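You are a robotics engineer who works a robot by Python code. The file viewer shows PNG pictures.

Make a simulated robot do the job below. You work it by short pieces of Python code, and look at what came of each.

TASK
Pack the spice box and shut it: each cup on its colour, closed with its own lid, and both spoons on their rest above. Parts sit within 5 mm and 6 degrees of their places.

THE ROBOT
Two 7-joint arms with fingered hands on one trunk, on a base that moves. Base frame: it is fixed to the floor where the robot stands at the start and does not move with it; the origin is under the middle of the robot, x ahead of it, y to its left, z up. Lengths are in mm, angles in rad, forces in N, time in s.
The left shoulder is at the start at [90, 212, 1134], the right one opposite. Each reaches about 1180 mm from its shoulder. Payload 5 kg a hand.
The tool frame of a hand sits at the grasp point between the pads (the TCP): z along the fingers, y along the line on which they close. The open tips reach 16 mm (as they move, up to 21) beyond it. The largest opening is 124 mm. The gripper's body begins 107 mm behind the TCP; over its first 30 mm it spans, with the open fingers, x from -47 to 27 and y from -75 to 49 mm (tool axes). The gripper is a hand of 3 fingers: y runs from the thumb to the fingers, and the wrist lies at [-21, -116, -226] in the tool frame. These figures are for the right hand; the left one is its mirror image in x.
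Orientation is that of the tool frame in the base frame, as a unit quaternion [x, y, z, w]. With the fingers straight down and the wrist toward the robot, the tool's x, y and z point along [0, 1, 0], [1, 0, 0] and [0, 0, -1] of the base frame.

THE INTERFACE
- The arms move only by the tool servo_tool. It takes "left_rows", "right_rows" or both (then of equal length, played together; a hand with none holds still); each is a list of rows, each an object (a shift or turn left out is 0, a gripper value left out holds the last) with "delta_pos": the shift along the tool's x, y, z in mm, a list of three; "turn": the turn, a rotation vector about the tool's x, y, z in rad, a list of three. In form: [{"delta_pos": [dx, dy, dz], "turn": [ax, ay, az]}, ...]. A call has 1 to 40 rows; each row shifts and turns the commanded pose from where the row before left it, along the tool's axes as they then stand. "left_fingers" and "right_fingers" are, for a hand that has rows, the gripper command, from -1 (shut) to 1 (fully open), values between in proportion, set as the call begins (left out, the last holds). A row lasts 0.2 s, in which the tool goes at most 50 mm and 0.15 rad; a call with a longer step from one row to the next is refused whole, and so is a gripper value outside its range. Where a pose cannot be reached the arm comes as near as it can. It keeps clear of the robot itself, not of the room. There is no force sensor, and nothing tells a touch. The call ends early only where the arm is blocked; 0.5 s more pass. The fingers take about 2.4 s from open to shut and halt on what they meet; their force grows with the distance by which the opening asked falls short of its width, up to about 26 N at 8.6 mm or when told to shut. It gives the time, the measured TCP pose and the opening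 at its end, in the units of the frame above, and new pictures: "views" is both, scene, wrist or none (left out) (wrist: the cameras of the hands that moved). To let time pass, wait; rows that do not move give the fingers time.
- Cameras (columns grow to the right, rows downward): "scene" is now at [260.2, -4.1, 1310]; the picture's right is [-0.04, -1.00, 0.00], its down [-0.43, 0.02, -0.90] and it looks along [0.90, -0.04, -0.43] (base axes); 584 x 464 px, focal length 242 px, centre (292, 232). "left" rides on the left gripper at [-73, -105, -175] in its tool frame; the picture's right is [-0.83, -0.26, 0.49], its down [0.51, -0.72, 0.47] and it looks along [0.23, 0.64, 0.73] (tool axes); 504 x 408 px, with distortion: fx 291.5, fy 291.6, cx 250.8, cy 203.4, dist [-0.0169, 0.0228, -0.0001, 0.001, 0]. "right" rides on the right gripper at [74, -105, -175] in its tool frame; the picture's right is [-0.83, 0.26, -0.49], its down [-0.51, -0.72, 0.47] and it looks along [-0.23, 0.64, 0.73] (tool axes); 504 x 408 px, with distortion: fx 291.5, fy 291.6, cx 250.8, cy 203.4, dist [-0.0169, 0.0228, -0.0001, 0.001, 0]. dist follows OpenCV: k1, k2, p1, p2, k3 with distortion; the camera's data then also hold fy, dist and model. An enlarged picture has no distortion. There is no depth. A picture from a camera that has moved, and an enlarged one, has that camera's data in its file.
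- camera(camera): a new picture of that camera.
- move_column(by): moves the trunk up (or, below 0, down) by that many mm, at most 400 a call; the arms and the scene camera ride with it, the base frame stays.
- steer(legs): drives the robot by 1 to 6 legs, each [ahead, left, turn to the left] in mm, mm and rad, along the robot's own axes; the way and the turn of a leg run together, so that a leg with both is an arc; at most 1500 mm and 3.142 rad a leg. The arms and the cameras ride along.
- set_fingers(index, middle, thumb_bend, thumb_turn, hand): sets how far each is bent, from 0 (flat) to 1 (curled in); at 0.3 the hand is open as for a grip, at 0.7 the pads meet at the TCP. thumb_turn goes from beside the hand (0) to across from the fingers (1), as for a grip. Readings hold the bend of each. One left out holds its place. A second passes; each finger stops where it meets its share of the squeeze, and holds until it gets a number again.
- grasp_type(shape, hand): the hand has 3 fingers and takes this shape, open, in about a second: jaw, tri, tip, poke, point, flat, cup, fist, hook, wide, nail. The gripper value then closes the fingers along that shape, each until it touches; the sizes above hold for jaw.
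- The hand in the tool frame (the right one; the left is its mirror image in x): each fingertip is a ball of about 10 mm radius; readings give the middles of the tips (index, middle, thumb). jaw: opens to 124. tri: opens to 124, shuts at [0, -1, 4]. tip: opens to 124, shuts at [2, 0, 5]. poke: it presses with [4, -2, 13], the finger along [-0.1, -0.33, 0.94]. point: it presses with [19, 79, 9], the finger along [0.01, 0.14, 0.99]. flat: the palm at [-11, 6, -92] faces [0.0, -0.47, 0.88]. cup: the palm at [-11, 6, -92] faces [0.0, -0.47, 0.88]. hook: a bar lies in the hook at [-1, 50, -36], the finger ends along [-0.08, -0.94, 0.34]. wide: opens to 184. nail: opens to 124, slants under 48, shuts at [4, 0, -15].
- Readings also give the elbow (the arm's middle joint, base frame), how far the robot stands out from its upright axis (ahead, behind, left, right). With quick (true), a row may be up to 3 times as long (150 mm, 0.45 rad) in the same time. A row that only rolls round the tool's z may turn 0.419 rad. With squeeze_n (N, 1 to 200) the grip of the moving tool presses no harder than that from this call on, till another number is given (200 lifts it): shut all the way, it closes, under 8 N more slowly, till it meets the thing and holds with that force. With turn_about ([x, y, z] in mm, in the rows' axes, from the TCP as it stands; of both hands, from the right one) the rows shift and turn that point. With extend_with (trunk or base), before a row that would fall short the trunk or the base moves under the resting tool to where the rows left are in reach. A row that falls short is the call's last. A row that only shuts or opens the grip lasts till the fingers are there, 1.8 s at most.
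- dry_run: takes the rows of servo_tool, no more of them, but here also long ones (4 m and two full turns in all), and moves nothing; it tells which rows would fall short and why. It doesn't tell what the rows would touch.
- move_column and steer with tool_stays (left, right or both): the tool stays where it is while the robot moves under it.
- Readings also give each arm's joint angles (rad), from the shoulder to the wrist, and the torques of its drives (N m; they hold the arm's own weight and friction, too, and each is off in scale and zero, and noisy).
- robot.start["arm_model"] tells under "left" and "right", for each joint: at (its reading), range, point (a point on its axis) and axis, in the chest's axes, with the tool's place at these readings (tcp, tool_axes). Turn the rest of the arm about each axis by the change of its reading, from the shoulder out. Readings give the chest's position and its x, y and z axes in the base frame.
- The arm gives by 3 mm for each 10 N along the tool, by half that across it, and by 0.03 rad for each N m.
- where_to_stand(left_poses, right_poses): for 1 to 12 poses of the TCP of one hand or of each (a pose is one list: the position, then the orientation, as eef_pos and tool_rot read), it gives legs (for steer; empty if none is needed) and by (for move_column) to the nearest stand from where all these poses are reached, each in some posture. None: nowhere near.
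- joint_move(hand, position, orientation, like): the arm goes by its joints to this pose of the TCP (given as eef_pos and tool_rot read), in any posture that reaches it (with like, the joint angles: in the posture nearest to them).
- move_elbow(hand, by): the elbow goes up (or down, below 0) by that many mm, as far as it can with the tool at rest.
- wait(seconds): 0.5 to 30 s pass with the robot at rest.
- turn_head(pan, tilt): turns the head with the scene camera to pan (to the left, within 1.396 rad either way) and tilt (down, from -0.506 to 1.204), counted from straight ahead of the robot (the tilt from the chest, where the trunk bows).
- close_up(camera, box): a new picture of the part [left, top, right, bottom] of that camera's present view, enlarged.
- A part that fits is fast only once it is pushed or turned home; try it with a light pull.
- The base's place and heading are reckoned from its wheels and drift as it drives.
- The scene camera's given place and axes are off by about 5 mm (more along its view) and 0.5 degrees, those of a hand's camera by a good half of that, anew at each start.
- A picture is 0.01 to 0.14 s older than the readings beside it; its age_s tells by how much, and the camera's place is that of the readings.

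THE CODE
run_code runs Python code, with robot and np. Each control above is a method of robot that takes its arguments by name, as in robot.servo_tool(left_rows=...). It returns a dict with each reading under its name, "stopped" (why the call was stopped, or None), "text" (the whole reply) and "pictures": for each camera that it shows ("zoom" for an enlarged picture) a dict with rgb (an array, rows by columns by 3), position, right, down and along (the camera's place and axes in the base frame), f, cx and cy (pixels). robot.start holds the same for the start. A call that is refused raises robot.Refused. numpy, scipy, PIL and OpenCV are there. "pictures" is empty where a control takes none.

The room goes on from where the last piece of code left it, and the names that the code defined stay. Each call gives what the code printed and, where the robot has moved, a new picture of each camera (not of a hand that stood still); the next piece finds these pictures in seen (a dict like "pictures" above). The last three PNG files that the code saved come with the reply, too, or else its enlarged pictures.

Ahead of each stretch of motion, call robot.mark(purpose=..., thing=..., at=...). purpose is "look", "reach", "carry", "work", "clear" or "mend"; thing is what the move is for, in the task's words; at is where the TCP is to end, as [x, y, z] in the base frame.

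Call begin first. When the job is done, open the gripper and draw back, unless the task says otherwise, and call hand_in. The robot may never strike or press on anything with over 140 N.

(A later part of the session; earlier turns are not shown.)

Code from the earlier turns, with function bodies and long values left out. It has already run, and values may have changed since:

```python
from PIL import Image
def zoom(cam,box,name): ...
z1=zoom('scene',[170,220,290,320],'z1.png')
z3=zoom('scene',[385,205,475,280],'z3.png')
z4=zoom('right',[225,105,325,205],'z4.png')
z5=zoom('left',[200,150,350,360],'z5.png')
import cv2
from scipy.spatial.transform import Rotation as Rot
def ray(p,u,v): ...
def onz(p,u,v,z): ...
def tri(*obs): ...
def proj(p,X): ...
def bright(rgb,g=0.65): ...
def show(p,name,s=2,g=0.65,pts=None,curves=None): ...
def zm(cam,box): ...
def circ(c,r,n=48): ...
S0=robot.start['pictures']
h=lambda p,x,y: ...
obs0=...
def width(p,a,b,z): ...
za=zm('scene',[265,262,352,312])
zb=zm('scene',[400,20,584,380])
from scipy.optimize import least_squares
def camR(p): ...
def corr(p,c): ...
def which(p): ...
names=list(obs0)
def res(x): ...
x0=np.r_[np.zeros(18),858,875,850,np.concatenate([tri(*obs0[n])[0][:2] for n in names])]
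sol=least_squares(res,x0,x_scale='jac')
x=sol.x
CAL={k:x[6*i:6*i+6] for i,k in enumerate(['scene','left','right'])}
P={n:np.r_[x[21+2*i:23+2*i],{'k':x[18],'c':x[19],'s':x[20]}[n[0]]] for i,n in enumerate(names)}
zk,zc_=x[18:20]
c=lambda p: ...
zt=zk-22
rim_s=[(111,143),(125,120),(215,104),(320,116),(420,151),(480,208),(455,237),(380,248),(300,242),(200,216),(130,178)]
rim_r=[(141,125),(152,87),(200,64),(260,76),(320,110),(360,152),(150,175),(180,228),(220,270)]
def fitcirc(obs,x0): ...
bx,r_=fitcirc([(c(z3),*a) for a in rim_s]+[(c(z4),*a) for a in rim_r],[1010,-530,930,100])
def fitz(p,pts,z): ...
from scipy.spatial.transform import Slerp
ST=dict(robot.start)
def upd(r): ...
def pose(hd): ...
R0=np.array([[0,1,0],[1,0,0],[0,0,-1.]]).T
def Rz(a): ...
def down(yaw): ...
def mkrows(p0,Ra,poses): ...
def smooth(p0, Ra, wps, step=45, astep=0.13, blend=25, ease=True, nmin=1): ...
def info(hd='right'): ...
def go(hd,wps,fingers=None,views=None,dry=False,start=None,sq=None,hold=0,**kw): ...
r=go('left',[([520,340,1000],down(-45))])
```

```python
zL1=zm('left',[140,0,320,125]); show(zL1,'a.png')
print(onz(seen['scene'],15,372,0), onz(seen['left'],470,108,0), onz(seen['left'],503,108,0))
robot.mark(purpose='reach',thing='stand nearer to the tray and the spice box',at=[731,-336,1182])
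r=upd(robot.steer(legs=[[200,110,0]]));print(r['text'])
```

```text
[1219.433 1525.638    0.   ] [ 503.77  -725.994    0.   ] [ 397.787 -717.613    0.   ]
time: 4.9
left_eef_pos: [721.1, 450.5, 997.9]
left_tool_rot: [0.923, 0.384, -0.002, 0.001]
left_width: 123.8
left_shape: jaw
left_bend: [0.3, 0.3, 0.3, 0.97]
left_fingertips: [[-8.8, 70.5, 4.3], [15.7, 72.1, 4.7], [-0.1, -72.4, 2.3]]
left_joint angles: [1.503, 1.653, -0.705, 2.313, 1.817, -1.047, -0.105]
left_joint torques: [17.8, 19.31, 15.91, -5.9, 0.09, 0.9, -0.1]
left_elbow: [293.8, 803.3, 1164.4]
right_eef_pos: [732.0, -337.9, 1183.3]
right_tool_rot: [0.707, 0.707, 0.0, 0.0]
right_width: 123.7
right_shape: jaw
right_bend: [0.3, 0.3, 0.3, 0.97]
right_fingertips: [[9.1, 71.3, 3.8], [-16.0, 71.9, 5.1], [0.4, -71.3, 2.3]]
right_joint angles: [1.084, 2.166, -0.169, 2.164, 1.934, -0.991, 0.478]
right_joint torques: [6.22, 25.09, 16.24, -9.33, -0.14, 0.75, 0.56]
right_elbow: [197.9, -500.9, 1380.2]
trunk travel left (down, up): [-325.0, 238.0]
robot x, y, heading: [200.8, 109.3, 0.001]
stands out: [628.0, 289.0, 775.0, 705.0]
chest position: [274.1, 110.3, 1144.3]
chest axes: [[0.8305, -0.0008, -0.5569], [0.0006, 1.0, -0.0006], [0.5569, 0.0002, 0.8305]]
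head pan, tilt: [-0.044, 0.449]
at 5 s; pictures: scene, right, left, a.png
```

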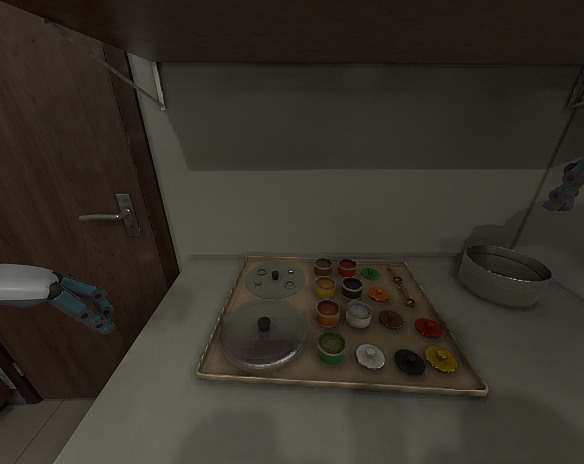

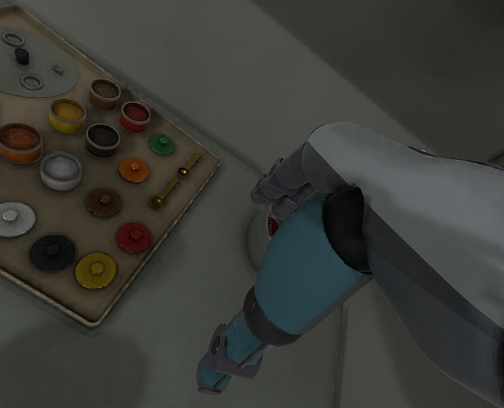

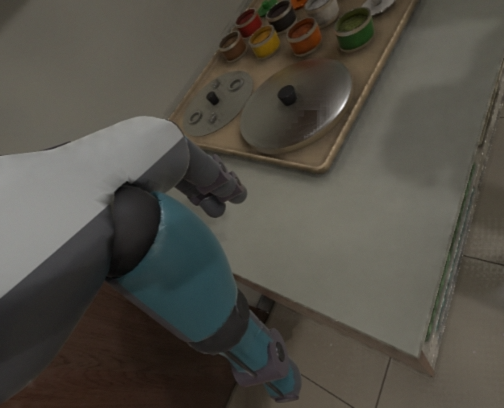

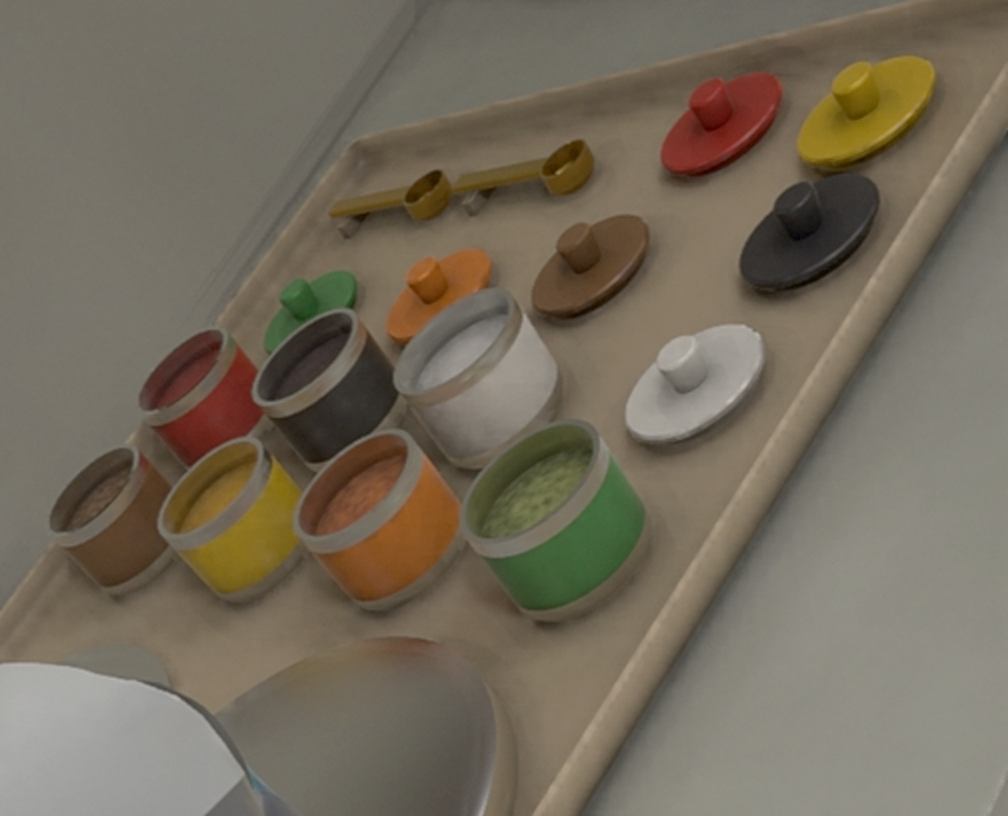

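```python
from scipy.optimize import minimize
from scipy.ndimage import map_coordinates, gaussian_filter
def snap(cam):
    return robot.camera(camera=cam)['pictures'][cam]
def zoom_at(cam,full,X,rad):
    q=proj(corr(full,CAL[cam]),X)[0]
    d=(np.array(X)-full['position'])@full['along']
    Hh,W=full['rgb'].shape[:2]
    if not(0<=q[0]<W and 0<=q[1]<Hh): return None
    hh=max(full['f']*rad/d,Hh/12);hw=hh*W/Hh
    box=[max(0,q[0]-hw),max(0,q[1]-hh),min(W,q[0]+hw),min(Hh,q[1]+hh)]
    p=zm(cam,box);p['cam']=cam;return p
def grads(p,sig=1.2):
    im=(p['rgb']/255.)**0.6
    return [np.stack([gaussian_filter(im[...,k],sig,order=o) for k in range(3)]) for o in((0,1),(1,0))]
def arcs(pc,X,r,which_='all',dz=0,n=72):
    t=np.linspace(0,2*np.pi,n,endpoint=False);v=np.array(X)-pc['position'];az=np.arctan2(v[1],v[0])
    cs=np.cos(t-az)
    if which_=='far': t=t[cs>0.05]
    if which_=='near': t=t[cs<-0.05]
    f=lambda t:np.array(X)+np.stack([r*np.cos(t),r*np.sin(t),dz+0*t],1)
    return f(t),f(t+1e-3)
def model(pc,kind,X,s):
    if kind=='c': L=[arcs(pc,X,26.3*s),arcs(pc,X,28.5*s,'far',-0.2)]
    elif kind=='l': L=[arcs(pc,X,28.4*s,'far',-0.4),arcs(pc,X,28.4*s,'near',-1.6)]
    elif kind=='k': L=[arcs(pc,X,8.0*s,'all',-0.3,36)]
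    else: L=[arcs(pc,X,kind*s)]
    return np.vstack([a for a,b in L]),np.vstack([b for a,b in L])
def escore(pc,G,A,B,cap=0.03):
    a=proj(pc,A);t=proj(pc,B)-a;t/=np.linalg.norm(t,axis=1)[:,None]
    g=np.array([map_coordinates(G[0][k],[a[:,1],a[:,0]],order=1)*t[:,1]-map_coordinates(G[1][k],[a[:,1],a[:,0]],order=1)*t[:,0] for k in range(3)])
    return np.mean(np.sqrt(np.linalg.norm(g,axis=0)+1e-4))
def fit_edge(p,kind,X,rng=8,free_s=True):
    pc=corr(p,CAL[p['cam']]);X=np.array(X,float)
    G=grads(p,2.0);best=(-1,)
    A,B=model(pc,kind,X,1.)
    for dx in np.arange(-rng,rng+.1,.8):
        for dy in np.arange(-rng,rng+.1,.8):
            d=np.array([dx,dy,0]);sc=escore(pc,G,A+d,B+d)
            if sc>best[0]: best=(sc,dx,dy)
    G=grads(p,1.1)
    f=lambda x:-escore(pc,G,*model(pc,kind,X+[x[0],x[1],0],1+(x[2]/30 if free_s else 0)))
    x0=np.array([best[1],best[2],0.])
    o=minimize(f,x0,method='Nelder-Mead',options=dict(initial_simplex=np.vstack([x0,x0+.5*np.eye(3)]),xatol=.02,fatol=1e-6))
    Xf=X+[o.x[0],o.x[1],0];s=1+(o.x[2]/30 if free_s else 0)
    u,v=proj(pc,Xf)[0]
    im=bright(p['rgb']).copy()
    for a in proj(pc,model(pc,kind,Xf,s)[0]): cv2.circle(im,(int(round(a[0])),int(round(a[1]))),1,(0,255,255),-1)
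    return dict(p=p,u=u,v=v,X=Xf,s=s,ang=s/np.linalg.norm(Xf-pc['position']),score=-o.fun,im=im,kind=kind)
def sheet(fs,name,cols=4,w=340):
    T=[]
    for lab,f in fs:
        q=f['im'];pc=corr(f['p'],CAL[f['p']['cam']])
        a=proj(pc,model(pc,f['kind'],f['X'],1.35)[0]);m=(a.max(0)+a.min(0))/2;hh=(a.max(0)-a.min(0)).max()/2
        M=np.array([[w/2/hh,0,w/2-m[0]*w/2/hh],[0,w/2/hh,w/2-m[1]*w/2/hh]])
        t=cv2.warpAffine(q,M,(w,w),flags=cv2.INTER_CUBIC);cv2.putText(t,lab,(3,14),0,.5,(255,255,255),1);T.append(t)
    while len(T)%cols: T.append(np.zeros_like(T[0]))
    Image.fromarray(np.vstack([np.hstack(T[i:i+cols]) for i in range(0,len(T),cols)])).save(name)
COL=['white','green','orange','yellow','black','red','brown']
for k in COL: P['l_'+k]=P['k_'+k]-[0,0,13.5]
OBS=[]
def measure(cam,names_,station=1,rng=8,name=None,add=True,cols=4):
    full=snap(cam);fs=[]
    for n in names_:
        p=zoom_at(cam,full,P[n],45)
        if p is None: continue
        f=fit_edge(p,n[0],P[n],rng);f['name']=n;f['station']=station;f['pose']=(cam,tuple(np.round(full['position'],1)))
        fs.append((n,f));print(cam,n,f['X'],'d',f['X'][:2]-P[n][:2],'s %.3f sc %.3f'%(f['s'],f['score']))
        if add: OBS.append(f)
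    if name: sheet(fs,name,cols)
    return dict(fs)
allN=['c_'+k for k in COL]+['l_'+k for k in COL]
m=measure('scene',allN,name='a.png',cols=5)
m=measure('right',[n for n in allN if n not in('c_green',)],name='b.png',cols=5)
m=measure('left',['c_green','c_orange','c_yellow','c_brown','c_red','c_black'],name='c.png',cols=3)
```

```text
scene c_white [895.954 -79.854 887.332] d [4.87  1.529] s 1.000 sc 0.193
scene c_green [806.233   6.353 887.332] d [4.81  1.407] s 0.997 sc 0.202
scene c_orange [904.656  -5.091 887.332] d [4.061 2.18 ] s 0.997 sc 0.285
scene c_yellow [1003.165  -16.638  887.332] d [5.101 2.048] s 0.998 sc 0.284
scene c_black [994.3   -91.304 887.332] d [4.75  1.593] s 0.997 sc 0.346
scene c_red [1092.014 -102.614  887.332] d [2.652 1.635] s 0.982 sc 0.317
scene c_brown [1100.768  -27.957  887.332] d [3.018 2.403] s 0.986 sc 0.298
scene l_white [794.008 -75.07  853.95 ] d [2.942 0.979] s 1.016 sc 0.324
scene l_green [1086.112 -178.652  853.95 ] d [4.053 0.966] s 0.994 sc 0.249
scene l_orange [ 987.353 -167.07   853.95 ] d [4.294 0.975] s 0.997 sc 0.251
scene l_yellow [ 780.215 -218.11   853.95 ] d [2.171 1.203] s 1.016 sc 0.236
scene l_black [ 777.8   -151.298  853.95 ] d [3.199 0.696] s 0.993 sc 0.242
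scene l_red [ 861.189 -240.002  853.95 ] d [3.48  0.023] s 0.993 sc 0.246
scene l_brown [ 893.14  -162.713  853.95 ] d [3.556 0.663] s 0.996 sc 0.212
right c_white [897.735 -77.535 887.332] d [6.652 3.848] s 1.007 sc 0.207
right c_orange [906.928  -2.118 887.332] d [6.334 5.153] s 1.006 sc 0.238
right c_yellow [1006.182  -13.909  887.332] d [8.118 4.776] s 1.008 sc 0.257
right c_black [996.988 -89.257 887.332] d [7.437 3.64 ] s 1.007 sc 0.361
right c_red [1096.351 -101.032  887.332] d [6.99  3.217] s 1.008 sc 0.361
right c_brown [1105.542  -25.566  887.332] d [7.791 4.793] s 1.007 sc 0.305
right l_white [794.941 -72.054 853.95 ] d [3.875 3.995] s 1.020 sc 0.237
right l_green [1088.277 -175.926  853.95 ] d [6.218 3.692] s 1.005 sc 0.220
right l_orange [ 988.773 -164.154  853.95 ] d [5.715 3.891] s 1.007 sc 0.249
right l_yellow [ 780.718 -216.045  853.95 ] d [2.675 3.267] s 1.016 sc 0.272
right l_black [ 777.674 -148.189  853.95 ] d [3.073 3.805] s 1.008 sc 0.190
right l_red [ 860.941 -237.264  853.95 ] d [3.232 2.762] s 1.016 sc 0.211
right l_brown [ 893.941 -159.673  853.95 ] d [4.357 3.703] s 1.008 sc 0.156
left c_green [803.51   11.474 887.332] d [2.086 6.528] s 1.003 sc 0.173
left c_orange [901.634   0.287 887.332] d [1.039 7.557] s 0.998 sc 0.227
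left c_yellow [999.838 -11.277 887.332] d [1.775 7.408] s 0.997 sc 0.253
left c_brown [1097.122  -22.198  887.332] d [-0.629  8.161] s 0.984 sc 0.253
left c_red [1088.211  -96.209  887.332] d [-1.151  8.04 ] s 0.969 sc 0.263
left c_black [990.943 -85.655 887.332] d [1.392 7.243] s 0.994 sc 0.285
at 5 s; pictures: a.png, b.png, c.png
```

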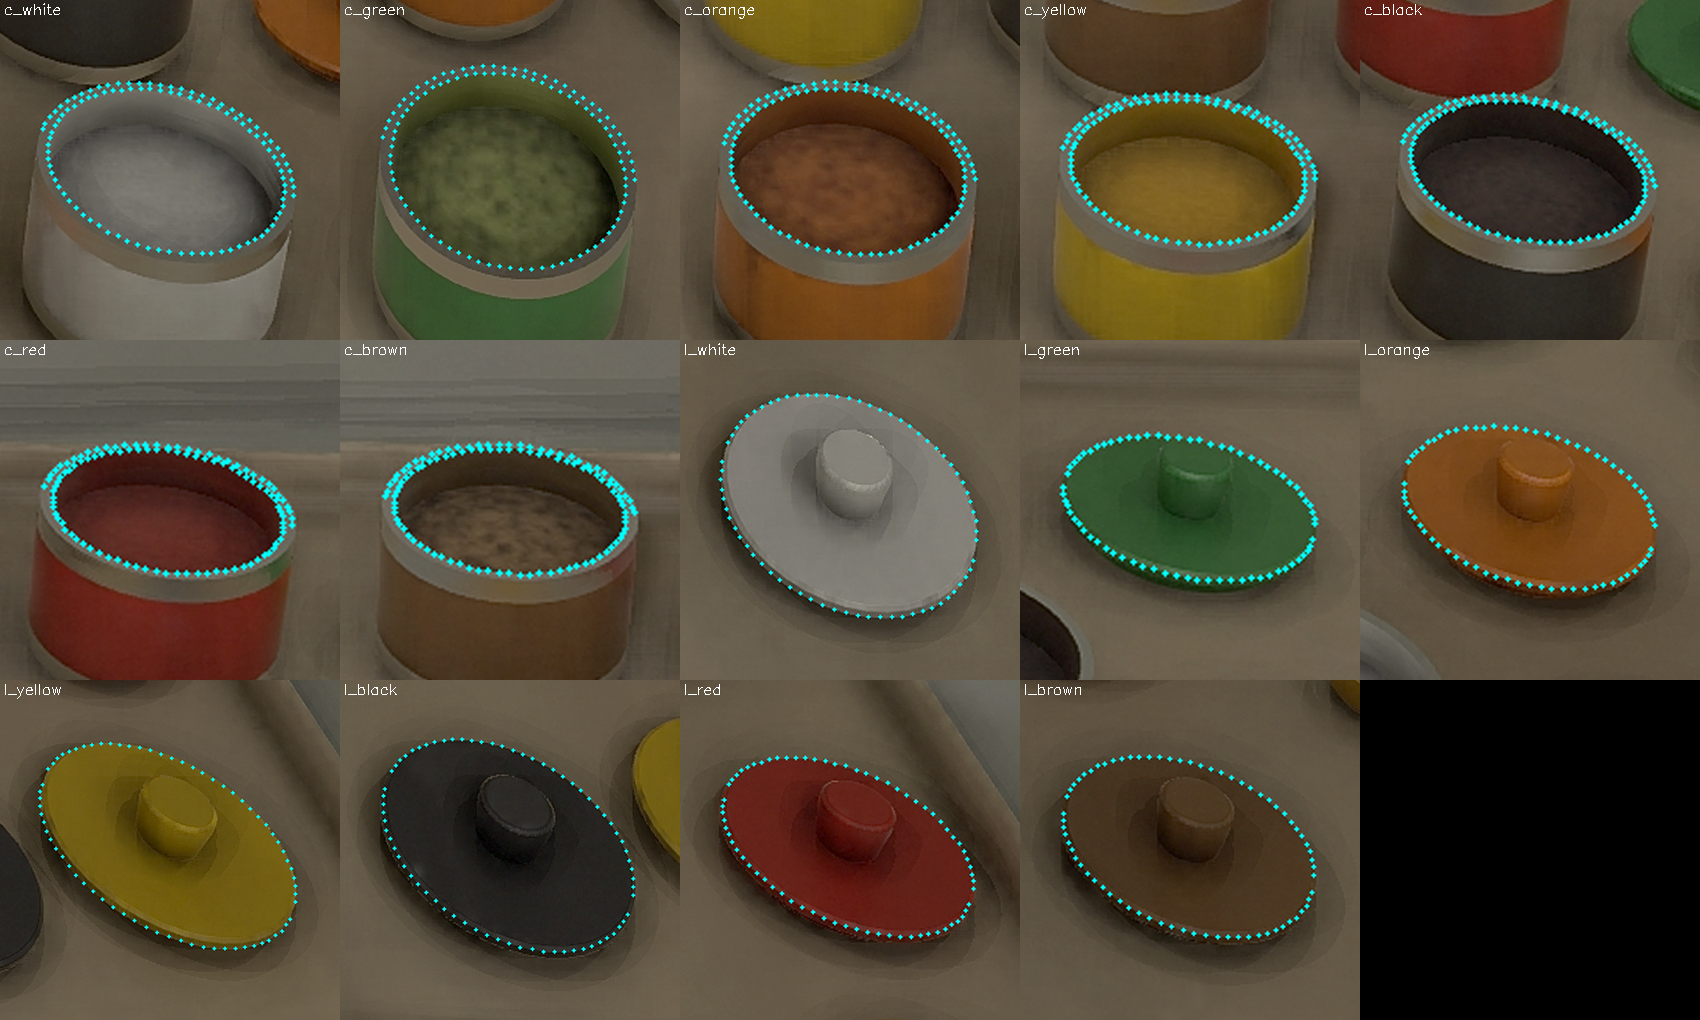

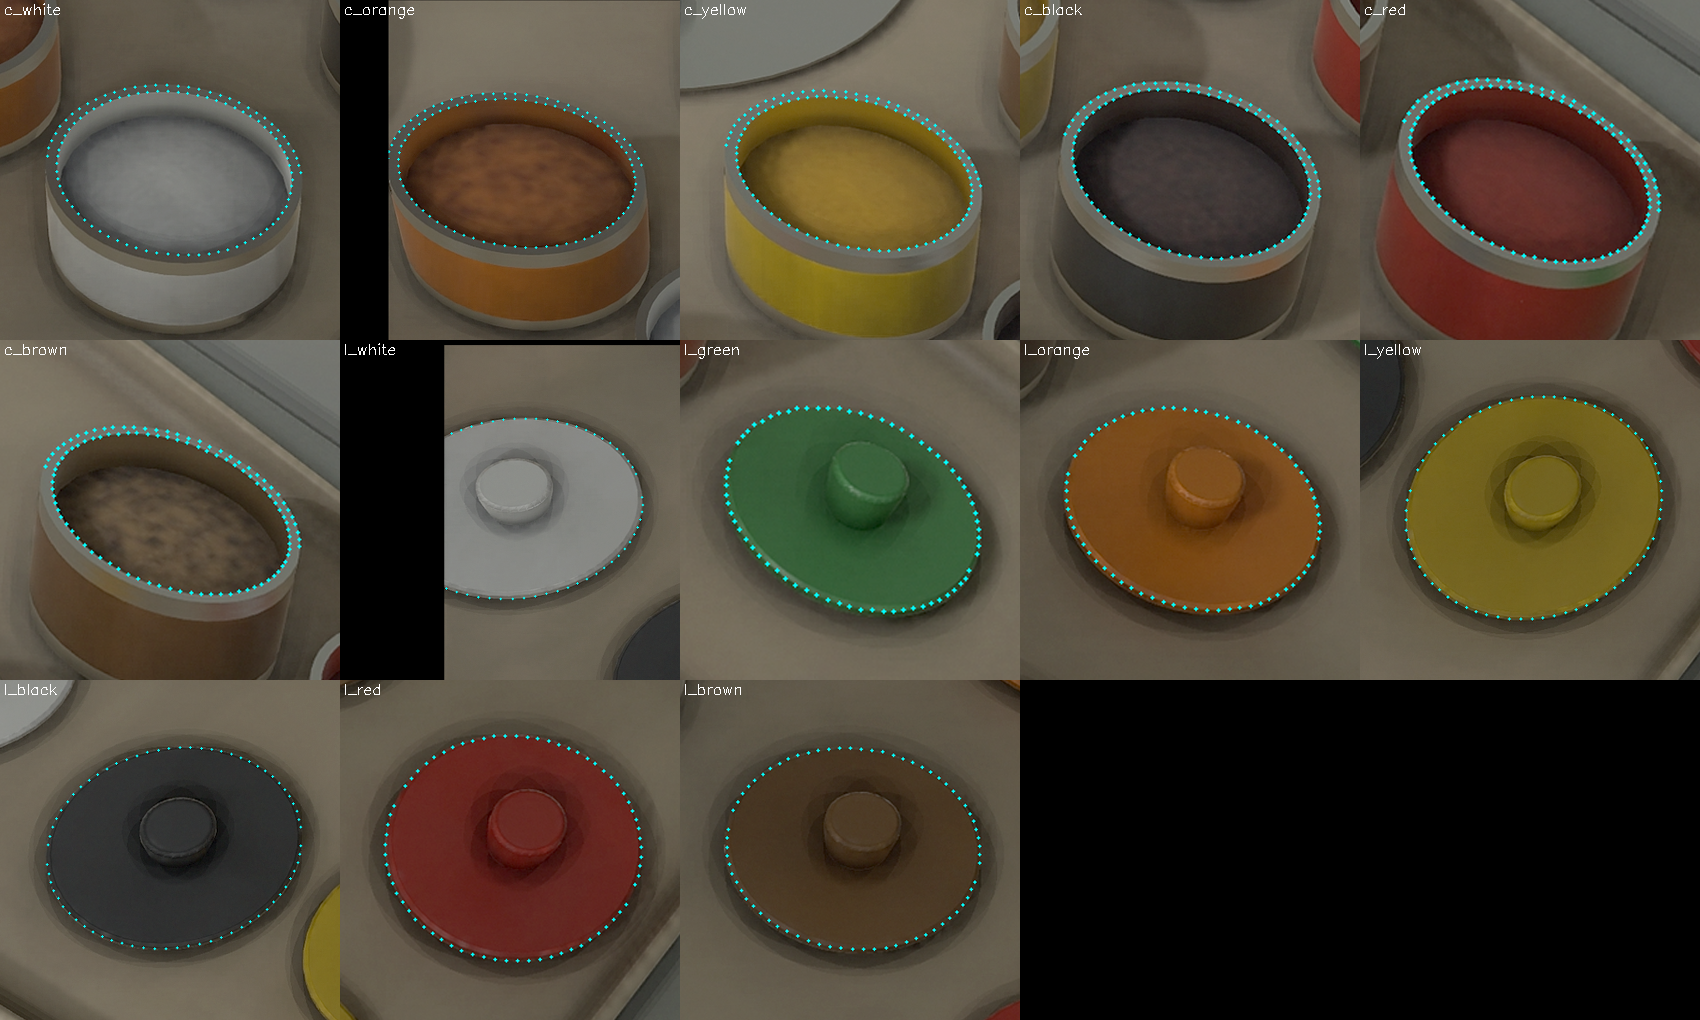

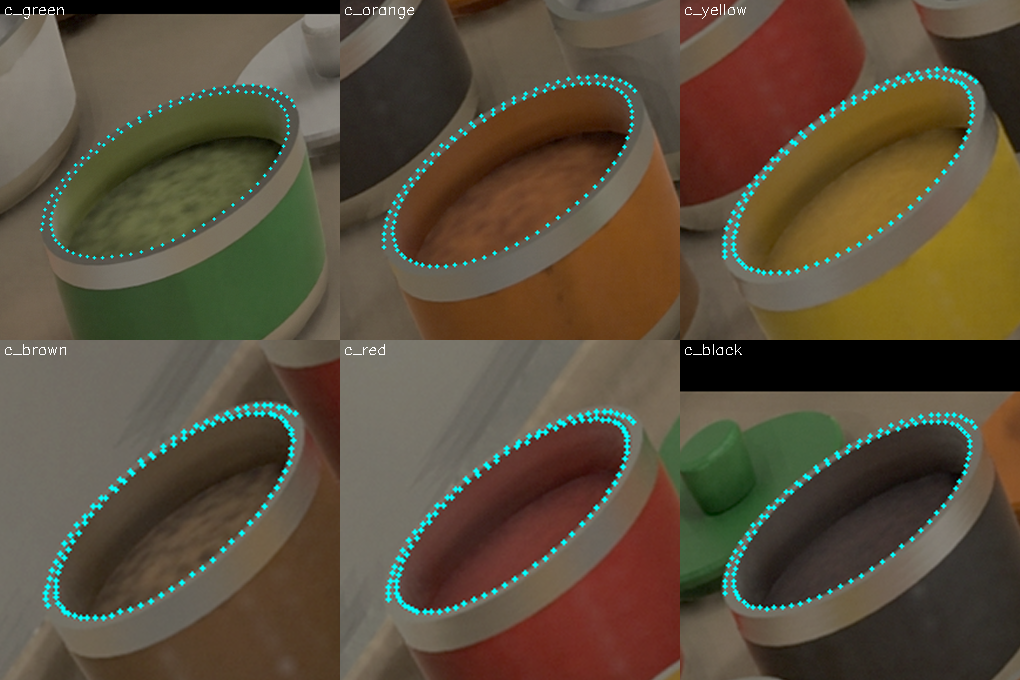

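```python
# add station-0 manual observations
M0=[]
for n,o in obs0.items():
    for p,u,v in o:
        if n[0]=='s': continue
        q=dict(p);q['cam']=which(p)
        M0.append(dict(p=q,u=u,v=v,name=n,station=0,pose=(q['cam'],'s0'),sig=1.0,ang=None))
qL=dict(zL1);qL['cam']='left'
for n,(u,v) in {'k_white':(677,352),'k_black':(793,197),'k_yellow':(853,78),'k_red':(707,95),'k_brown':(574,238),'k_orange':(422,272),'k_green':(294,292),
   'c_green':(537,481),'c_orange':(356,483),'c_yellow':(213,485),'c_brown':(95,490),'c_red':(186,370),'c_black':(309,356),'c_white':(458,338)}.items():
    M0.append(dict(p=qL,u=u/2,v=v/2,name=n,station=0,pose=('left','L1'),sig=1.0,ang=None))
Z={'c':887.,'l':854.,'kh':13.5}
def BA(verbose=True,extra=None):
    global CAL,Z,PN
    obs=M0+OBS
    key=lambda n:('l'+n[1:] if n[0]=='k' else n)
    objs=sorted({key(o['name']) for o in obs});poses=sorted({o['pose'] for o in obs},key=str)
    cams=['scene','left','right']
    i_st=18;i_z=21;i_s=24;i_o=26;i_p=i_o+2*len(objs)
    def f(x):
        C={k:x[6*i:6*i+6] for i,k in enumerate(cams)};r=[]
        r+=list(C['scene']/np.array([3,3,5,.006,.006,.006]))
        for k in('left','right'): r+=list(C[k]/np.array([1.8,1.8,3,.0035,.0035,.0035]))
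        r+=list(x[i_st:i_st+3]/[4,4,.005])
        r+=list((x[i_p:].reshape(-1,6)/[.4,.4,.4,.001,.001,.001]).ravel())
        cache={}
        for o in obs:
            n=o['name'];j=objs.index(key(n))
            X=np.r_[x[i_o+2*j:i_o+2*j+2],{'c':x[i_z],'l':x[i_z+1],'k':x[i_z+1]+x[i_z+2]}[n[0]]]
            if o['station']==0:
                a=x[i_st+2];X=X+[x[i_st]-a*X[1],x[i_st+1]+a*(X[0]-100),0]
            if o['pose'] not in cache:
                k=poses.index(o['pose']);q=corr(o['p'],C[o['p']['cam']]+x[i_p+6*k:i_p+6*k+6]);cache[o['pose']]=(q['position'],camR(q))
            t,R=cache[o['pose']];Xc=R.T@(X-t);p=o['p']
            e=(Xc[:2]/Xc[2]-[(o['u']-p['cx'])/p['f'],(o['v']-p['cy'])/p['f']])*Xc[2]
            r+=list(e/o.get('sig',.25 if n[0]=='c' else .35)/(.7 if o['station']==0 else 1))
            if o['ang'] is not None and n[0]=='c':
                r.append((o['ang']*np.linalg.norm(Xc)-x[i_s])/.007)
        r+=[(x[i_s]-1)/.05,(x[i_s+1]-1)/.05]
        if extra: r+=extra(x,objs,i_o,i_z)
        return np.array(r)
    x0=np.r_[np.concatenate([CAL[k] for k in cams]),0,0,0,Z['c'],Z['l'],Z['kh'],1,1,np.concatenate([P[n][:2] for n in objs]),np.zeros(6*len(poses))]
    s=least_squares(f,x0,x_scale='jac',loss='soft_l1',f_scale=2);x=s.x
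    sd=np.sqrt(np.diag(np.linalg.inv(s.jac.T@s.jac)))
    CAL={k:x[6*i:6*i+6].copy() for i,k in enumerate(cams)};Z={'c':x[i_z],'l':x[i_z+1],'kh':x[i_z+2]}
    PN={k:x[i_p+6*i:i_p+6*i+6] for i,k in enumerate(poses)}
    for j,n in enumerate(objs):
        P[n]=np.r_[x[i_o+2*j:i_o+2*j+2],Z[n[0]]]
        if n[0]=='l': P['k'+n[1:]]=P[n]+[0,0,Z['kh']]
    if verbose:
        for k in cams: print(k,CAL[k][:3],np.degrees(CAL[k][3:]))
        print('station',x[i_st:i_st+3],'Z',x[i_z:i_z+3],'sd',sd[i_z:i_z+3],'scale',x[i_s],'rms',np.std(s.fun),'sdxy',sd[i_o:i_o+2])
        for n in objs: print(n,P[n][:2],end='; ')
        print()
BA()
fw=lambda w:(w/124.)*2-1
tgt=P['l_white']+[0,4,75]
robot.mark(purpose='reach',thing='white lid',at=[float(v) for v in P['l_white']+[0,4,16]])
go('right',[(tgt,down(0))],dry=True)
r=go('right',[(tgt,down(0))],fingers=fw(36));print(ST['right_fingertips'],ST['right_bend'])
```

```text
scene [-0.036  4.028  0.883] [0.309 0.487 0.597]
left [-0.219 -1.927  0.972] [-0.074 -0.095  0.035]
right [-0.452 -0.42  -2.062] [0.647 0.011 0.05 ]
station [-2.078 -2.157  0.001] Z [886.977 853.651  13.626] sd [1.889 1.941 0.404] scale 1.000776949239399 rms 0.7208682428037055 sdxy [1.643 1.437]
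c_black [997.204 -90.915]; c_brown [1105.425  -27.558]; c_green [807.83    7.298]; c_orange [907.256  -4.44 ]; c_red [1096.343 -102.479]; c_white [898.058 -79.353]; c_yellow [1006.366  -16.028]; l_black [ 779.058 -149.886]; l_brown [ 894.771 -161.364]; l_green [1088.808 -177.636]; l_orange [ 989.34  -165.886]; l_red [ 862.234 -238.311]; l_white [795.982 -74.019]; l_yellow [ 781.796 -217.142]; 
11 every row is in reach
right fingertips at the last pose, as now bent (base frame): [[865.0, -61.0, 924.0], [866.0, -86.0, 923.0], [722.0, -70.0, 926.0]]
right t 7.6 tcp [794.7 -69.1 927.9] yaw 0.0 z [ 0.003 -0.003 -1.   ] w 35.0 elbow [524.1, -422.9, 1397.7] q [-0.049, 2.363, 0.546, 2.429, 1.018, -0.902, 1.738]
[[8.0, 27.7, 4.8], [-15.5, 27.6, 5.9], [-0.2, -29.3, 4.0]] [0.58, 0.58, 0.59, 1.0]
at 8 s; pictures: scene, right
```

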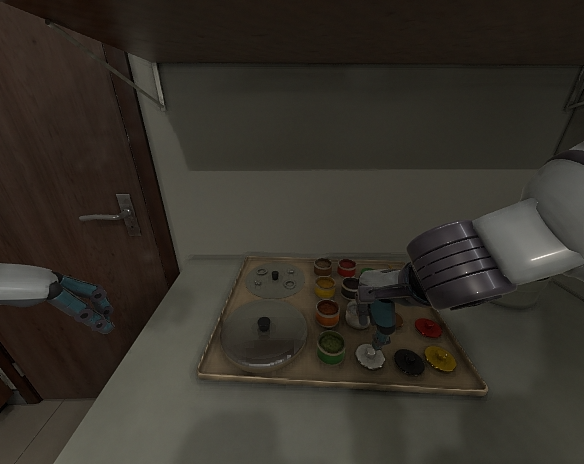

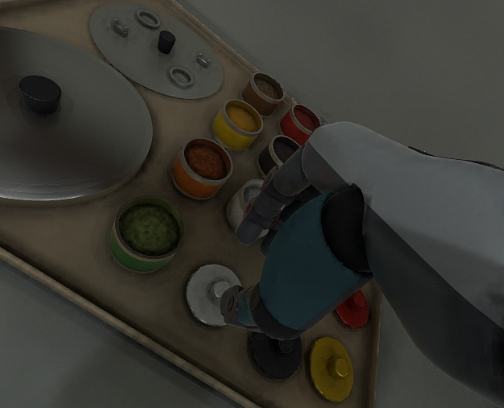

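```python
robot.mark(purpose='reach',thing='white lid (elbow below the shelf first)',at=[795,-69,928])
r=upd(robot.move_elbow(hand='right',by=-220));info();print(ST['stands out'])
m=measure('right',['c_green','c_orange','c_yellow','c_brown','c_red','l_yellow','l_white'],name='a.png',rng=5)
zs=zm('scene',[345,270,425,380]);show(zs,'b.png',g=.55)
zs=zm('right',[170,150,330,350]);show(zs,'c.png',g=.55)
```

```text
right t 10.0 tcp [792.7 -70.6 926.9] yaw 0.0 z [ 0.  0. -1.] w 35.0 elbow [535.8, -510.4, 1174.6] q [-0.796, 2.049, 1.421, 2.429, 1.0, -1.382, 1.41]
[671.0, 290.0, 774.0, 698.0]
right c_green [805.515   9.861 886.977] d [-2.315  2.563] s 0.988 sc 0.197
right c_orange [903.358  -1.879 886.977] d [-3.898  2.561] s 0.992 sc 0.288
right c_yellow [1002.093  -13.649  886.977] d [-4.273  2.379] s 0.998 sc 0.261
right c_brown [1101.301  -25.516  886.977] d [-4.124  2.041] s 1.001 sc 0.241
right c_red [1091.76   -99.926  886.977] d [-4.583  2.553] s 0.997 sc 0.225
right l_yellow [ 779.236 -211.547  853.651] d [-2.56   5.595] s 1.003 sc 0.247
right l_white [793.453 -70.506 853.651] d [-2.529  3.513] s 1.006 sc 0.284
at 10 s; pictures: scene, a.png, b.png, c.png
```

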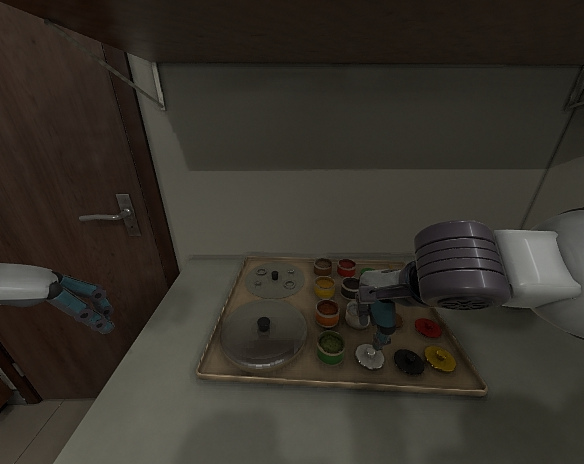

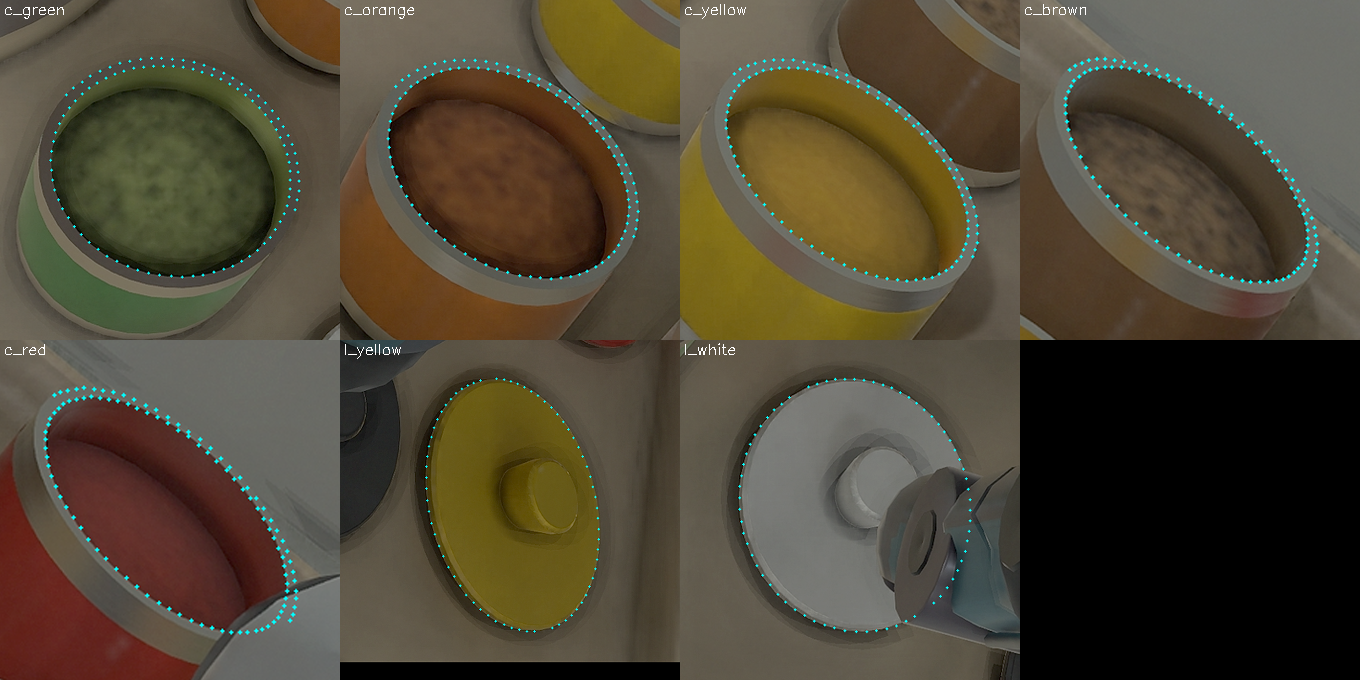

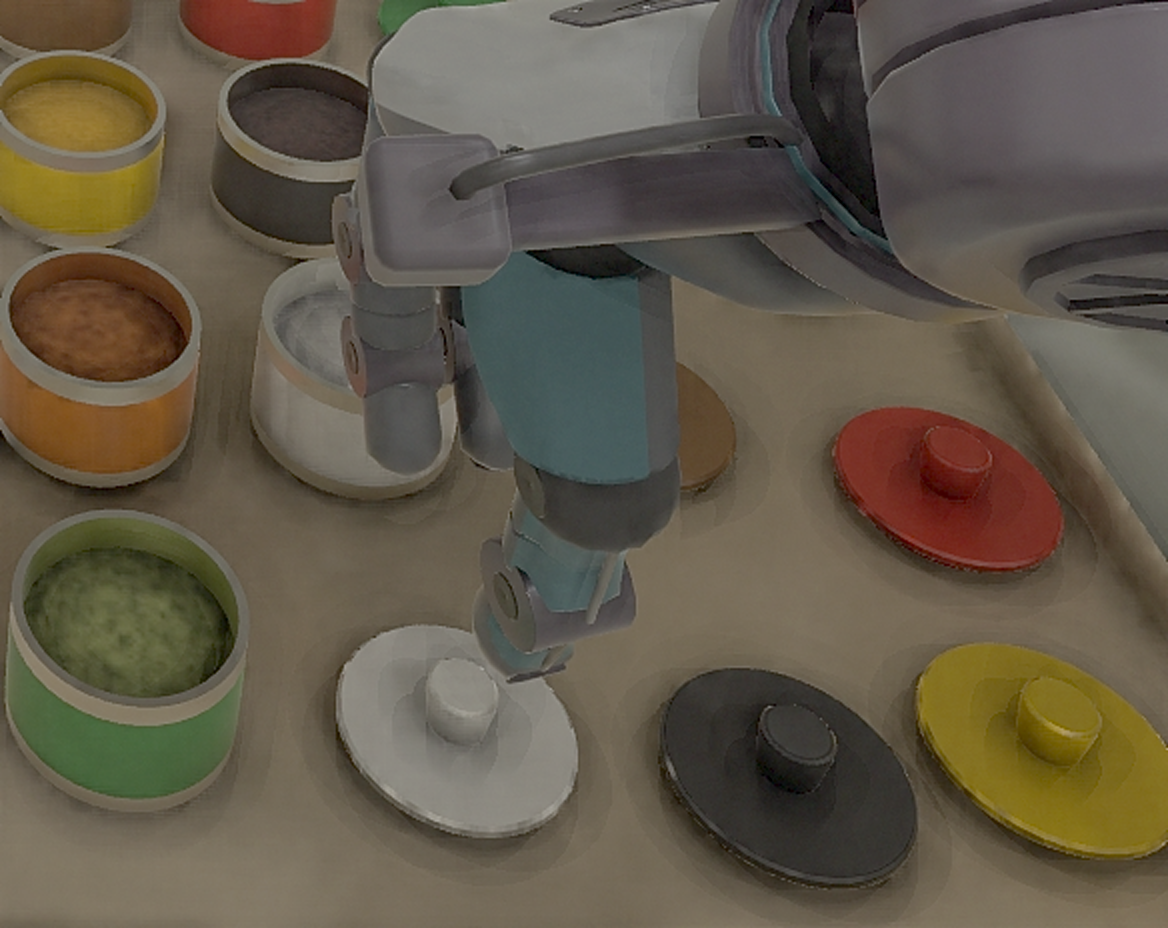

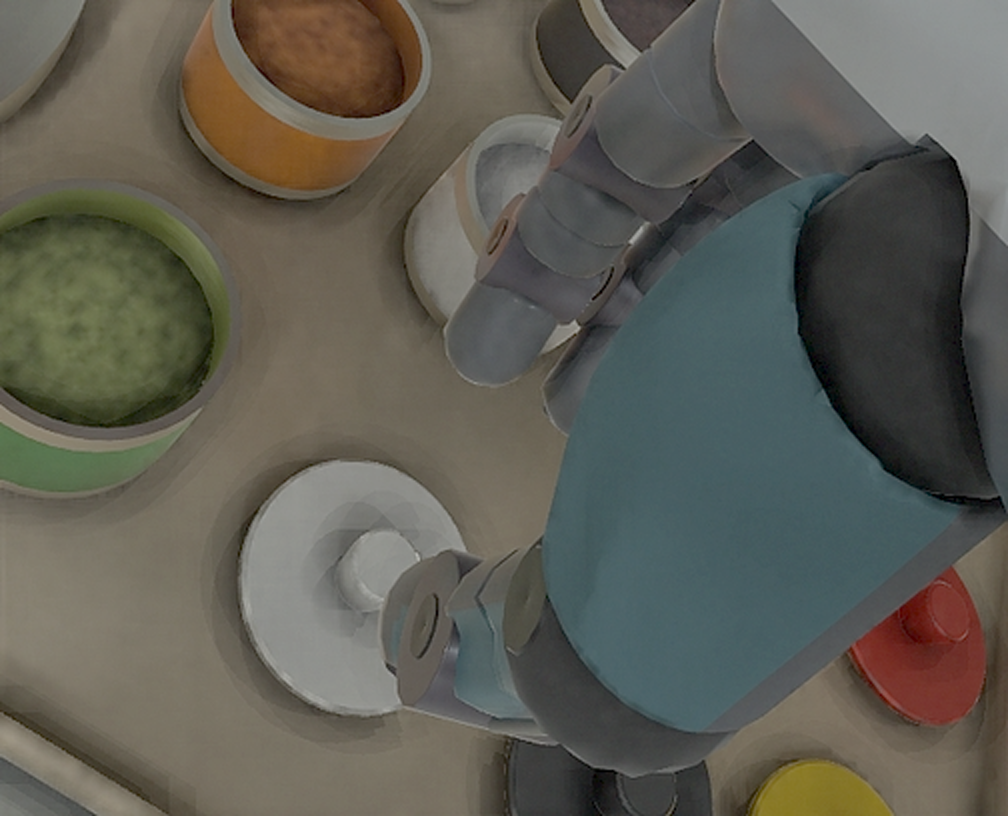

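```python
BA()
def camtool(p,hd='right',st=None):
    st=st or ST
    t=np.array(st[hd+'_eef_pos']);R=Rot.from_quat(st[hd+'_tool_rot']).as_matrix()
    return R.T@(p['position']-t),R.T@camR(p)
print(camtool(S0['right'],st=robot.start))
a=snap('right');print(camtool(a))
r=robot.camera(camera='right');print({k:v for k,v in r.items() if k not in('pictures',)})
pc=corr(zs,CAL['right']);t,R=pose('right')
tips=[t+R@np.array(v) for v in ST['right_fingertips']]
print(proj(pc,tips)*2, 'r px',2*pc['f']*10/np.linalg.norm(tips[0]-pc['position']))
for k,v in PN.items(): print(k,v[:3],v[3:]*1000)
```

```text
scene [-0.445  5.028 -0.459] [0.234 0.54  0.607]
left [ 0.633 -0.525  1.459] [-0.048 -0.039  0.071]
right [ 2.33  -0.228 -2.393] [ 0.465 -0.158 -0.086]
station [-1.292 -1.897  0.001] Z [884.776 851.057  13.87 ] sd [1.774 1.793 0.389] scale 1.0042138320650746 rms 0.7336353911360448 sdxy [1.596 1.342]
c_black [996.166 -91.46 ]; c_brown [1104.358  -27.957]; c_green [806.684   7.129]; c_orange [906.041  -4.613]; c_red [1095.281 -103.082]; c_white [896.946 -79.838]; c_yellow [1005.269  -16.317]; l_black [ 777.723 -150.656]; l_brown [ 893.744 -162.182]; l_green [1087.935 -178.444]; l_orange [ 988.441 -166.696]; l_red [ 861.185 -239.497]; l_white [794.608 -74.421]; l_yellow [ 780.527 -218.208]; 
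(array([  72.8  , -107.207, -174.304]), array([[-0.829, -0.508, -0.234],
       [ 0.262, -0.722,  0.64 ],
       [-0.494,  0.47 ,  0.732]]))
(array([  74.8, -105.7, -175.7]), array([[-0.83 , -0.506, -0.234],
       [ 0.26 , -0.721,  0.642],
       [-0.494,  0.472,  0.73 ]]))
{'stopped': None, 'text': 'taken', 'taken': ''}
[[503.81  343.705]
 [597.028 402.353]
 [457.041 631.292]] r px 50.16463404075919
('left', 'L1') [ 0.064 -0.139 -0.106] [ 1.464  0.157 -0.015]
('left', 's0') [-0.124 -0.168 -0.026] [-0.039 -0.401 -0.223]
('left', (np.float64(594.6), np.float64(473.7), np.float64(1174.3))) [0.09  0.293 0.16 ] [-1.522  0.182  0.341]
('right', 's0') [ 0.025 -0.178 -0.336] [ 2.448 -0.324  1.687]
('right', (np.float64(624.6), np.float64(-263.4), np.float64(1358.2))) [-0.358  0.175  0.23 ] [-1.073 -0.327 -0.929]
('right', (np.float64(687.0), np.float64(4.2), np.float64(1102.6))) [ 0.459 -0.008  0.05 ] [-0.171  0.443 -0.59 ]
('scene', 's0') [ 0.018 -0.037  0.027] [-0.103 -0.017 -0.168]
('scene', (np.float64(460.6), np.float64(106.1), np.float64(1309.7))) [-0.026  0.107 -0.03 ] [0.211 0.224 0.396]
at 10 s; pictures: none, as the robot has not moved
```

```python
MS=[camtool(S0['right'],st=robot.start),camtool(a),(np.array([74.5,-107.4,-174.9]),camtool(a)[1])]
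def mount():
    t=np.mean([m[0] for m in MS],0);R=Rot.from_matrix(np.array([m[1] for m in MS])).mean().as_matrix();return t,R
def tcp_from(p):
    t,R=mount();U,_,Vt=np.linalg.svd(camR(p));Rt=U@Vt@R.T
    return p['position']-Rt@t,Rt
zsr=zs; zss=zm('scene',[345,270,425,380])
tt,Rt=tcp_from(a);print(tt)
tipI=np.array([8.1,27.7,4.8])
TIPS=[(zsr,'right',494/2,337/2,a,tipI),(zss,'scene',402/2,434/2,a,tipI)]
def extra(x,objs,i_o,i_z):
    r=[]
    for p,cam,u,v,pr,tip in TIPS:
        tt,Rt=tcp_from(pr);X=tt+Rt@tip
        i=['scene','left','right'].index(cam);q=corr(p,x[6*i:6*i+6])
        e=(proj(q,X)[0]-[u,v])/p['f']*np.linalg.norm(X-q['position'])
        r+=list(e/(.7 if cam=='right' else 1.))
    return r
BA(extra=extra)
print(extra(np.concatenate([CAL[k] for k in('scene','left','right')]),0,0,0))
```

```text
[793.916 -69.804 927.709]
scene [ 0.34   3.755 -0.715] [0.245 0.514 0.578]
left [ 0.305 -1.485  0.82 ] [-0.044 -0.052  0.025]
right [ 3.956 -0.629 -2.801] [ 0.488 -0.165 -0.106]
station [-1.281 -1.669  0.001] Z [885.883 852.175  13.88 ] sd [1.417 1.436 0.389] scale 1.004866879616379 rms 0.7342839798543652 sdxy [1.28  0.762]
c_black [996.898 -92.276]; c_brown [1105.137  -28.668]; c_green [807.208   6.273]; c_orange [906.649  -5.423]; c_red [1096.106 -103.854]; c_white [897.598 -80.693]; c_yellow [1005.959  -17.077]; l_black [ 778.336 -151.615]; l_brown [ 894.431 -163.09 ]; l_green [1088.773 -179.269]; l_orange [ 989.195 -167.561]; l_red [ 861.9   -240.465]; l_white [795.181 -75.336]; l_yellow [ 781.172 -219.205]; 
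[np.float64(0.4890269781898385), np.float64(0.08348084448586474), np.float64(-0.17348657877491816), np.float64(-0.2759814968769006)]
at 10 s; pictures: 075_zoom.png
```

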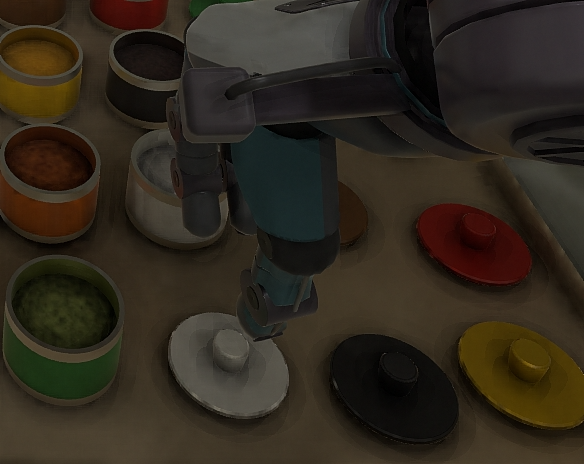

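```python
CMD=[tt.copy(),Rt.copy()]
LOG=[]
def state(pr=True):
    global CUR
    a=snap('right');CUR=a;MS.append(camtool(a));t,R=tcp_from(a)
    e=t-CMD[0];er=np.degrees(Rot.from_matrix(R@CMD[1].T).as_rotvec())
    LOG.append((CMD[0].copy(),t,np.array(ST['right_eef_pos'])))
    if pr: print('cmd',CMD[0],'cam-cmd',e,'read-cmd',np.array(ST['right_eef_pos'])-CMD[0],'rot err',er,'w',ST['right_width'],'elbow',ST['right_elbow'],'t',ST['time'])
    return t,R
def mv(wps,fingers=None,sq=None,hold=0,dry=False,pr=True,**kw):
    global CMD
    ps=smooth(CMD[0],CMD[1],wps,**kw) if wps else [];ps+=[ps[-1] if ps else (CMD[0],CMD[1])]*hold
    rows=mkrows(CMD[0],CMD[1],ps)
    if dry:
        print(len(rows),robot.dry_run(right_rows=rows)['text']);return
    a={'right_rows':rows}
    if fingers is not None: a['right_fingers']=float(fingers)
    if sq: a['squeeze_n']=sq
    r=upd(robot.servo_tool(**a));CMD=[np.array(ps[-1][0]),ps[-1][1]]
    if r.get('stopped'): print(r['text'])
    state(pr);return r
def mark(pu,th,at): robot.mark(purpose=pu,thing=th,at=[float(v) for v in at])
KN=np.array([-3.75,1.2,17.5])   # lid's top centre in the tool frame
def tcp_for(X,R,off=None): return np.array(X)-R@(KN if off is None else off)
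R=down(0);g=tcp_for(P['l_white'],R)
mark('reach','white lid',g)
r=mv([(g+[0,0,25],R),(g,R)],fingers=fw(31),step=20)
print(ST['right_fingertips'])
z_a=zm('right',[190,190,310,320]);show(z_a,'a.png',g=.55,curves=[circ(P['l_white'],28.4)] if 0 else None)
z_b=zm('scene',[345,325,400,380]);show(z_b,'b.png',g=.55)
m=measure('right',['l_white','c_green','c_orange','c_yellow'],name='c.png',rng=4)
```

```text
cmd [793.981 -71.586 869.675] cam-cmd [ 2.171 -0.058  0.719] read-cmd [0.819 0.486 0.825] rot err [ 0.118  0.029 -0.029] w 31.2 elbow [543.5, -507.4, 1162.6] t 11.4
[[7.3, 24.7, 5.0], [-16.0, 25.6, 5.6], [-0.3, -26.9, 3.4]]
right l_white [795.762 -75.52  852.175] d [ 0.581 -0.184] s 1.012 sc 0.169
right c_green [808.17    5.56  885.883] d [ 0.962 -0.714] s 0.998 sc 0.213
right c_orange [906.525  -6.143 885.883] d [-0.124 -0.719] s 0.998 sc 0.291
right c_yellow [1005.388  -17.846  885.883] d [-0.571 -0.769] s 1.002 sc 0.262
at 11 s; pictures: scene, right, a.png, b.png, c.png
```

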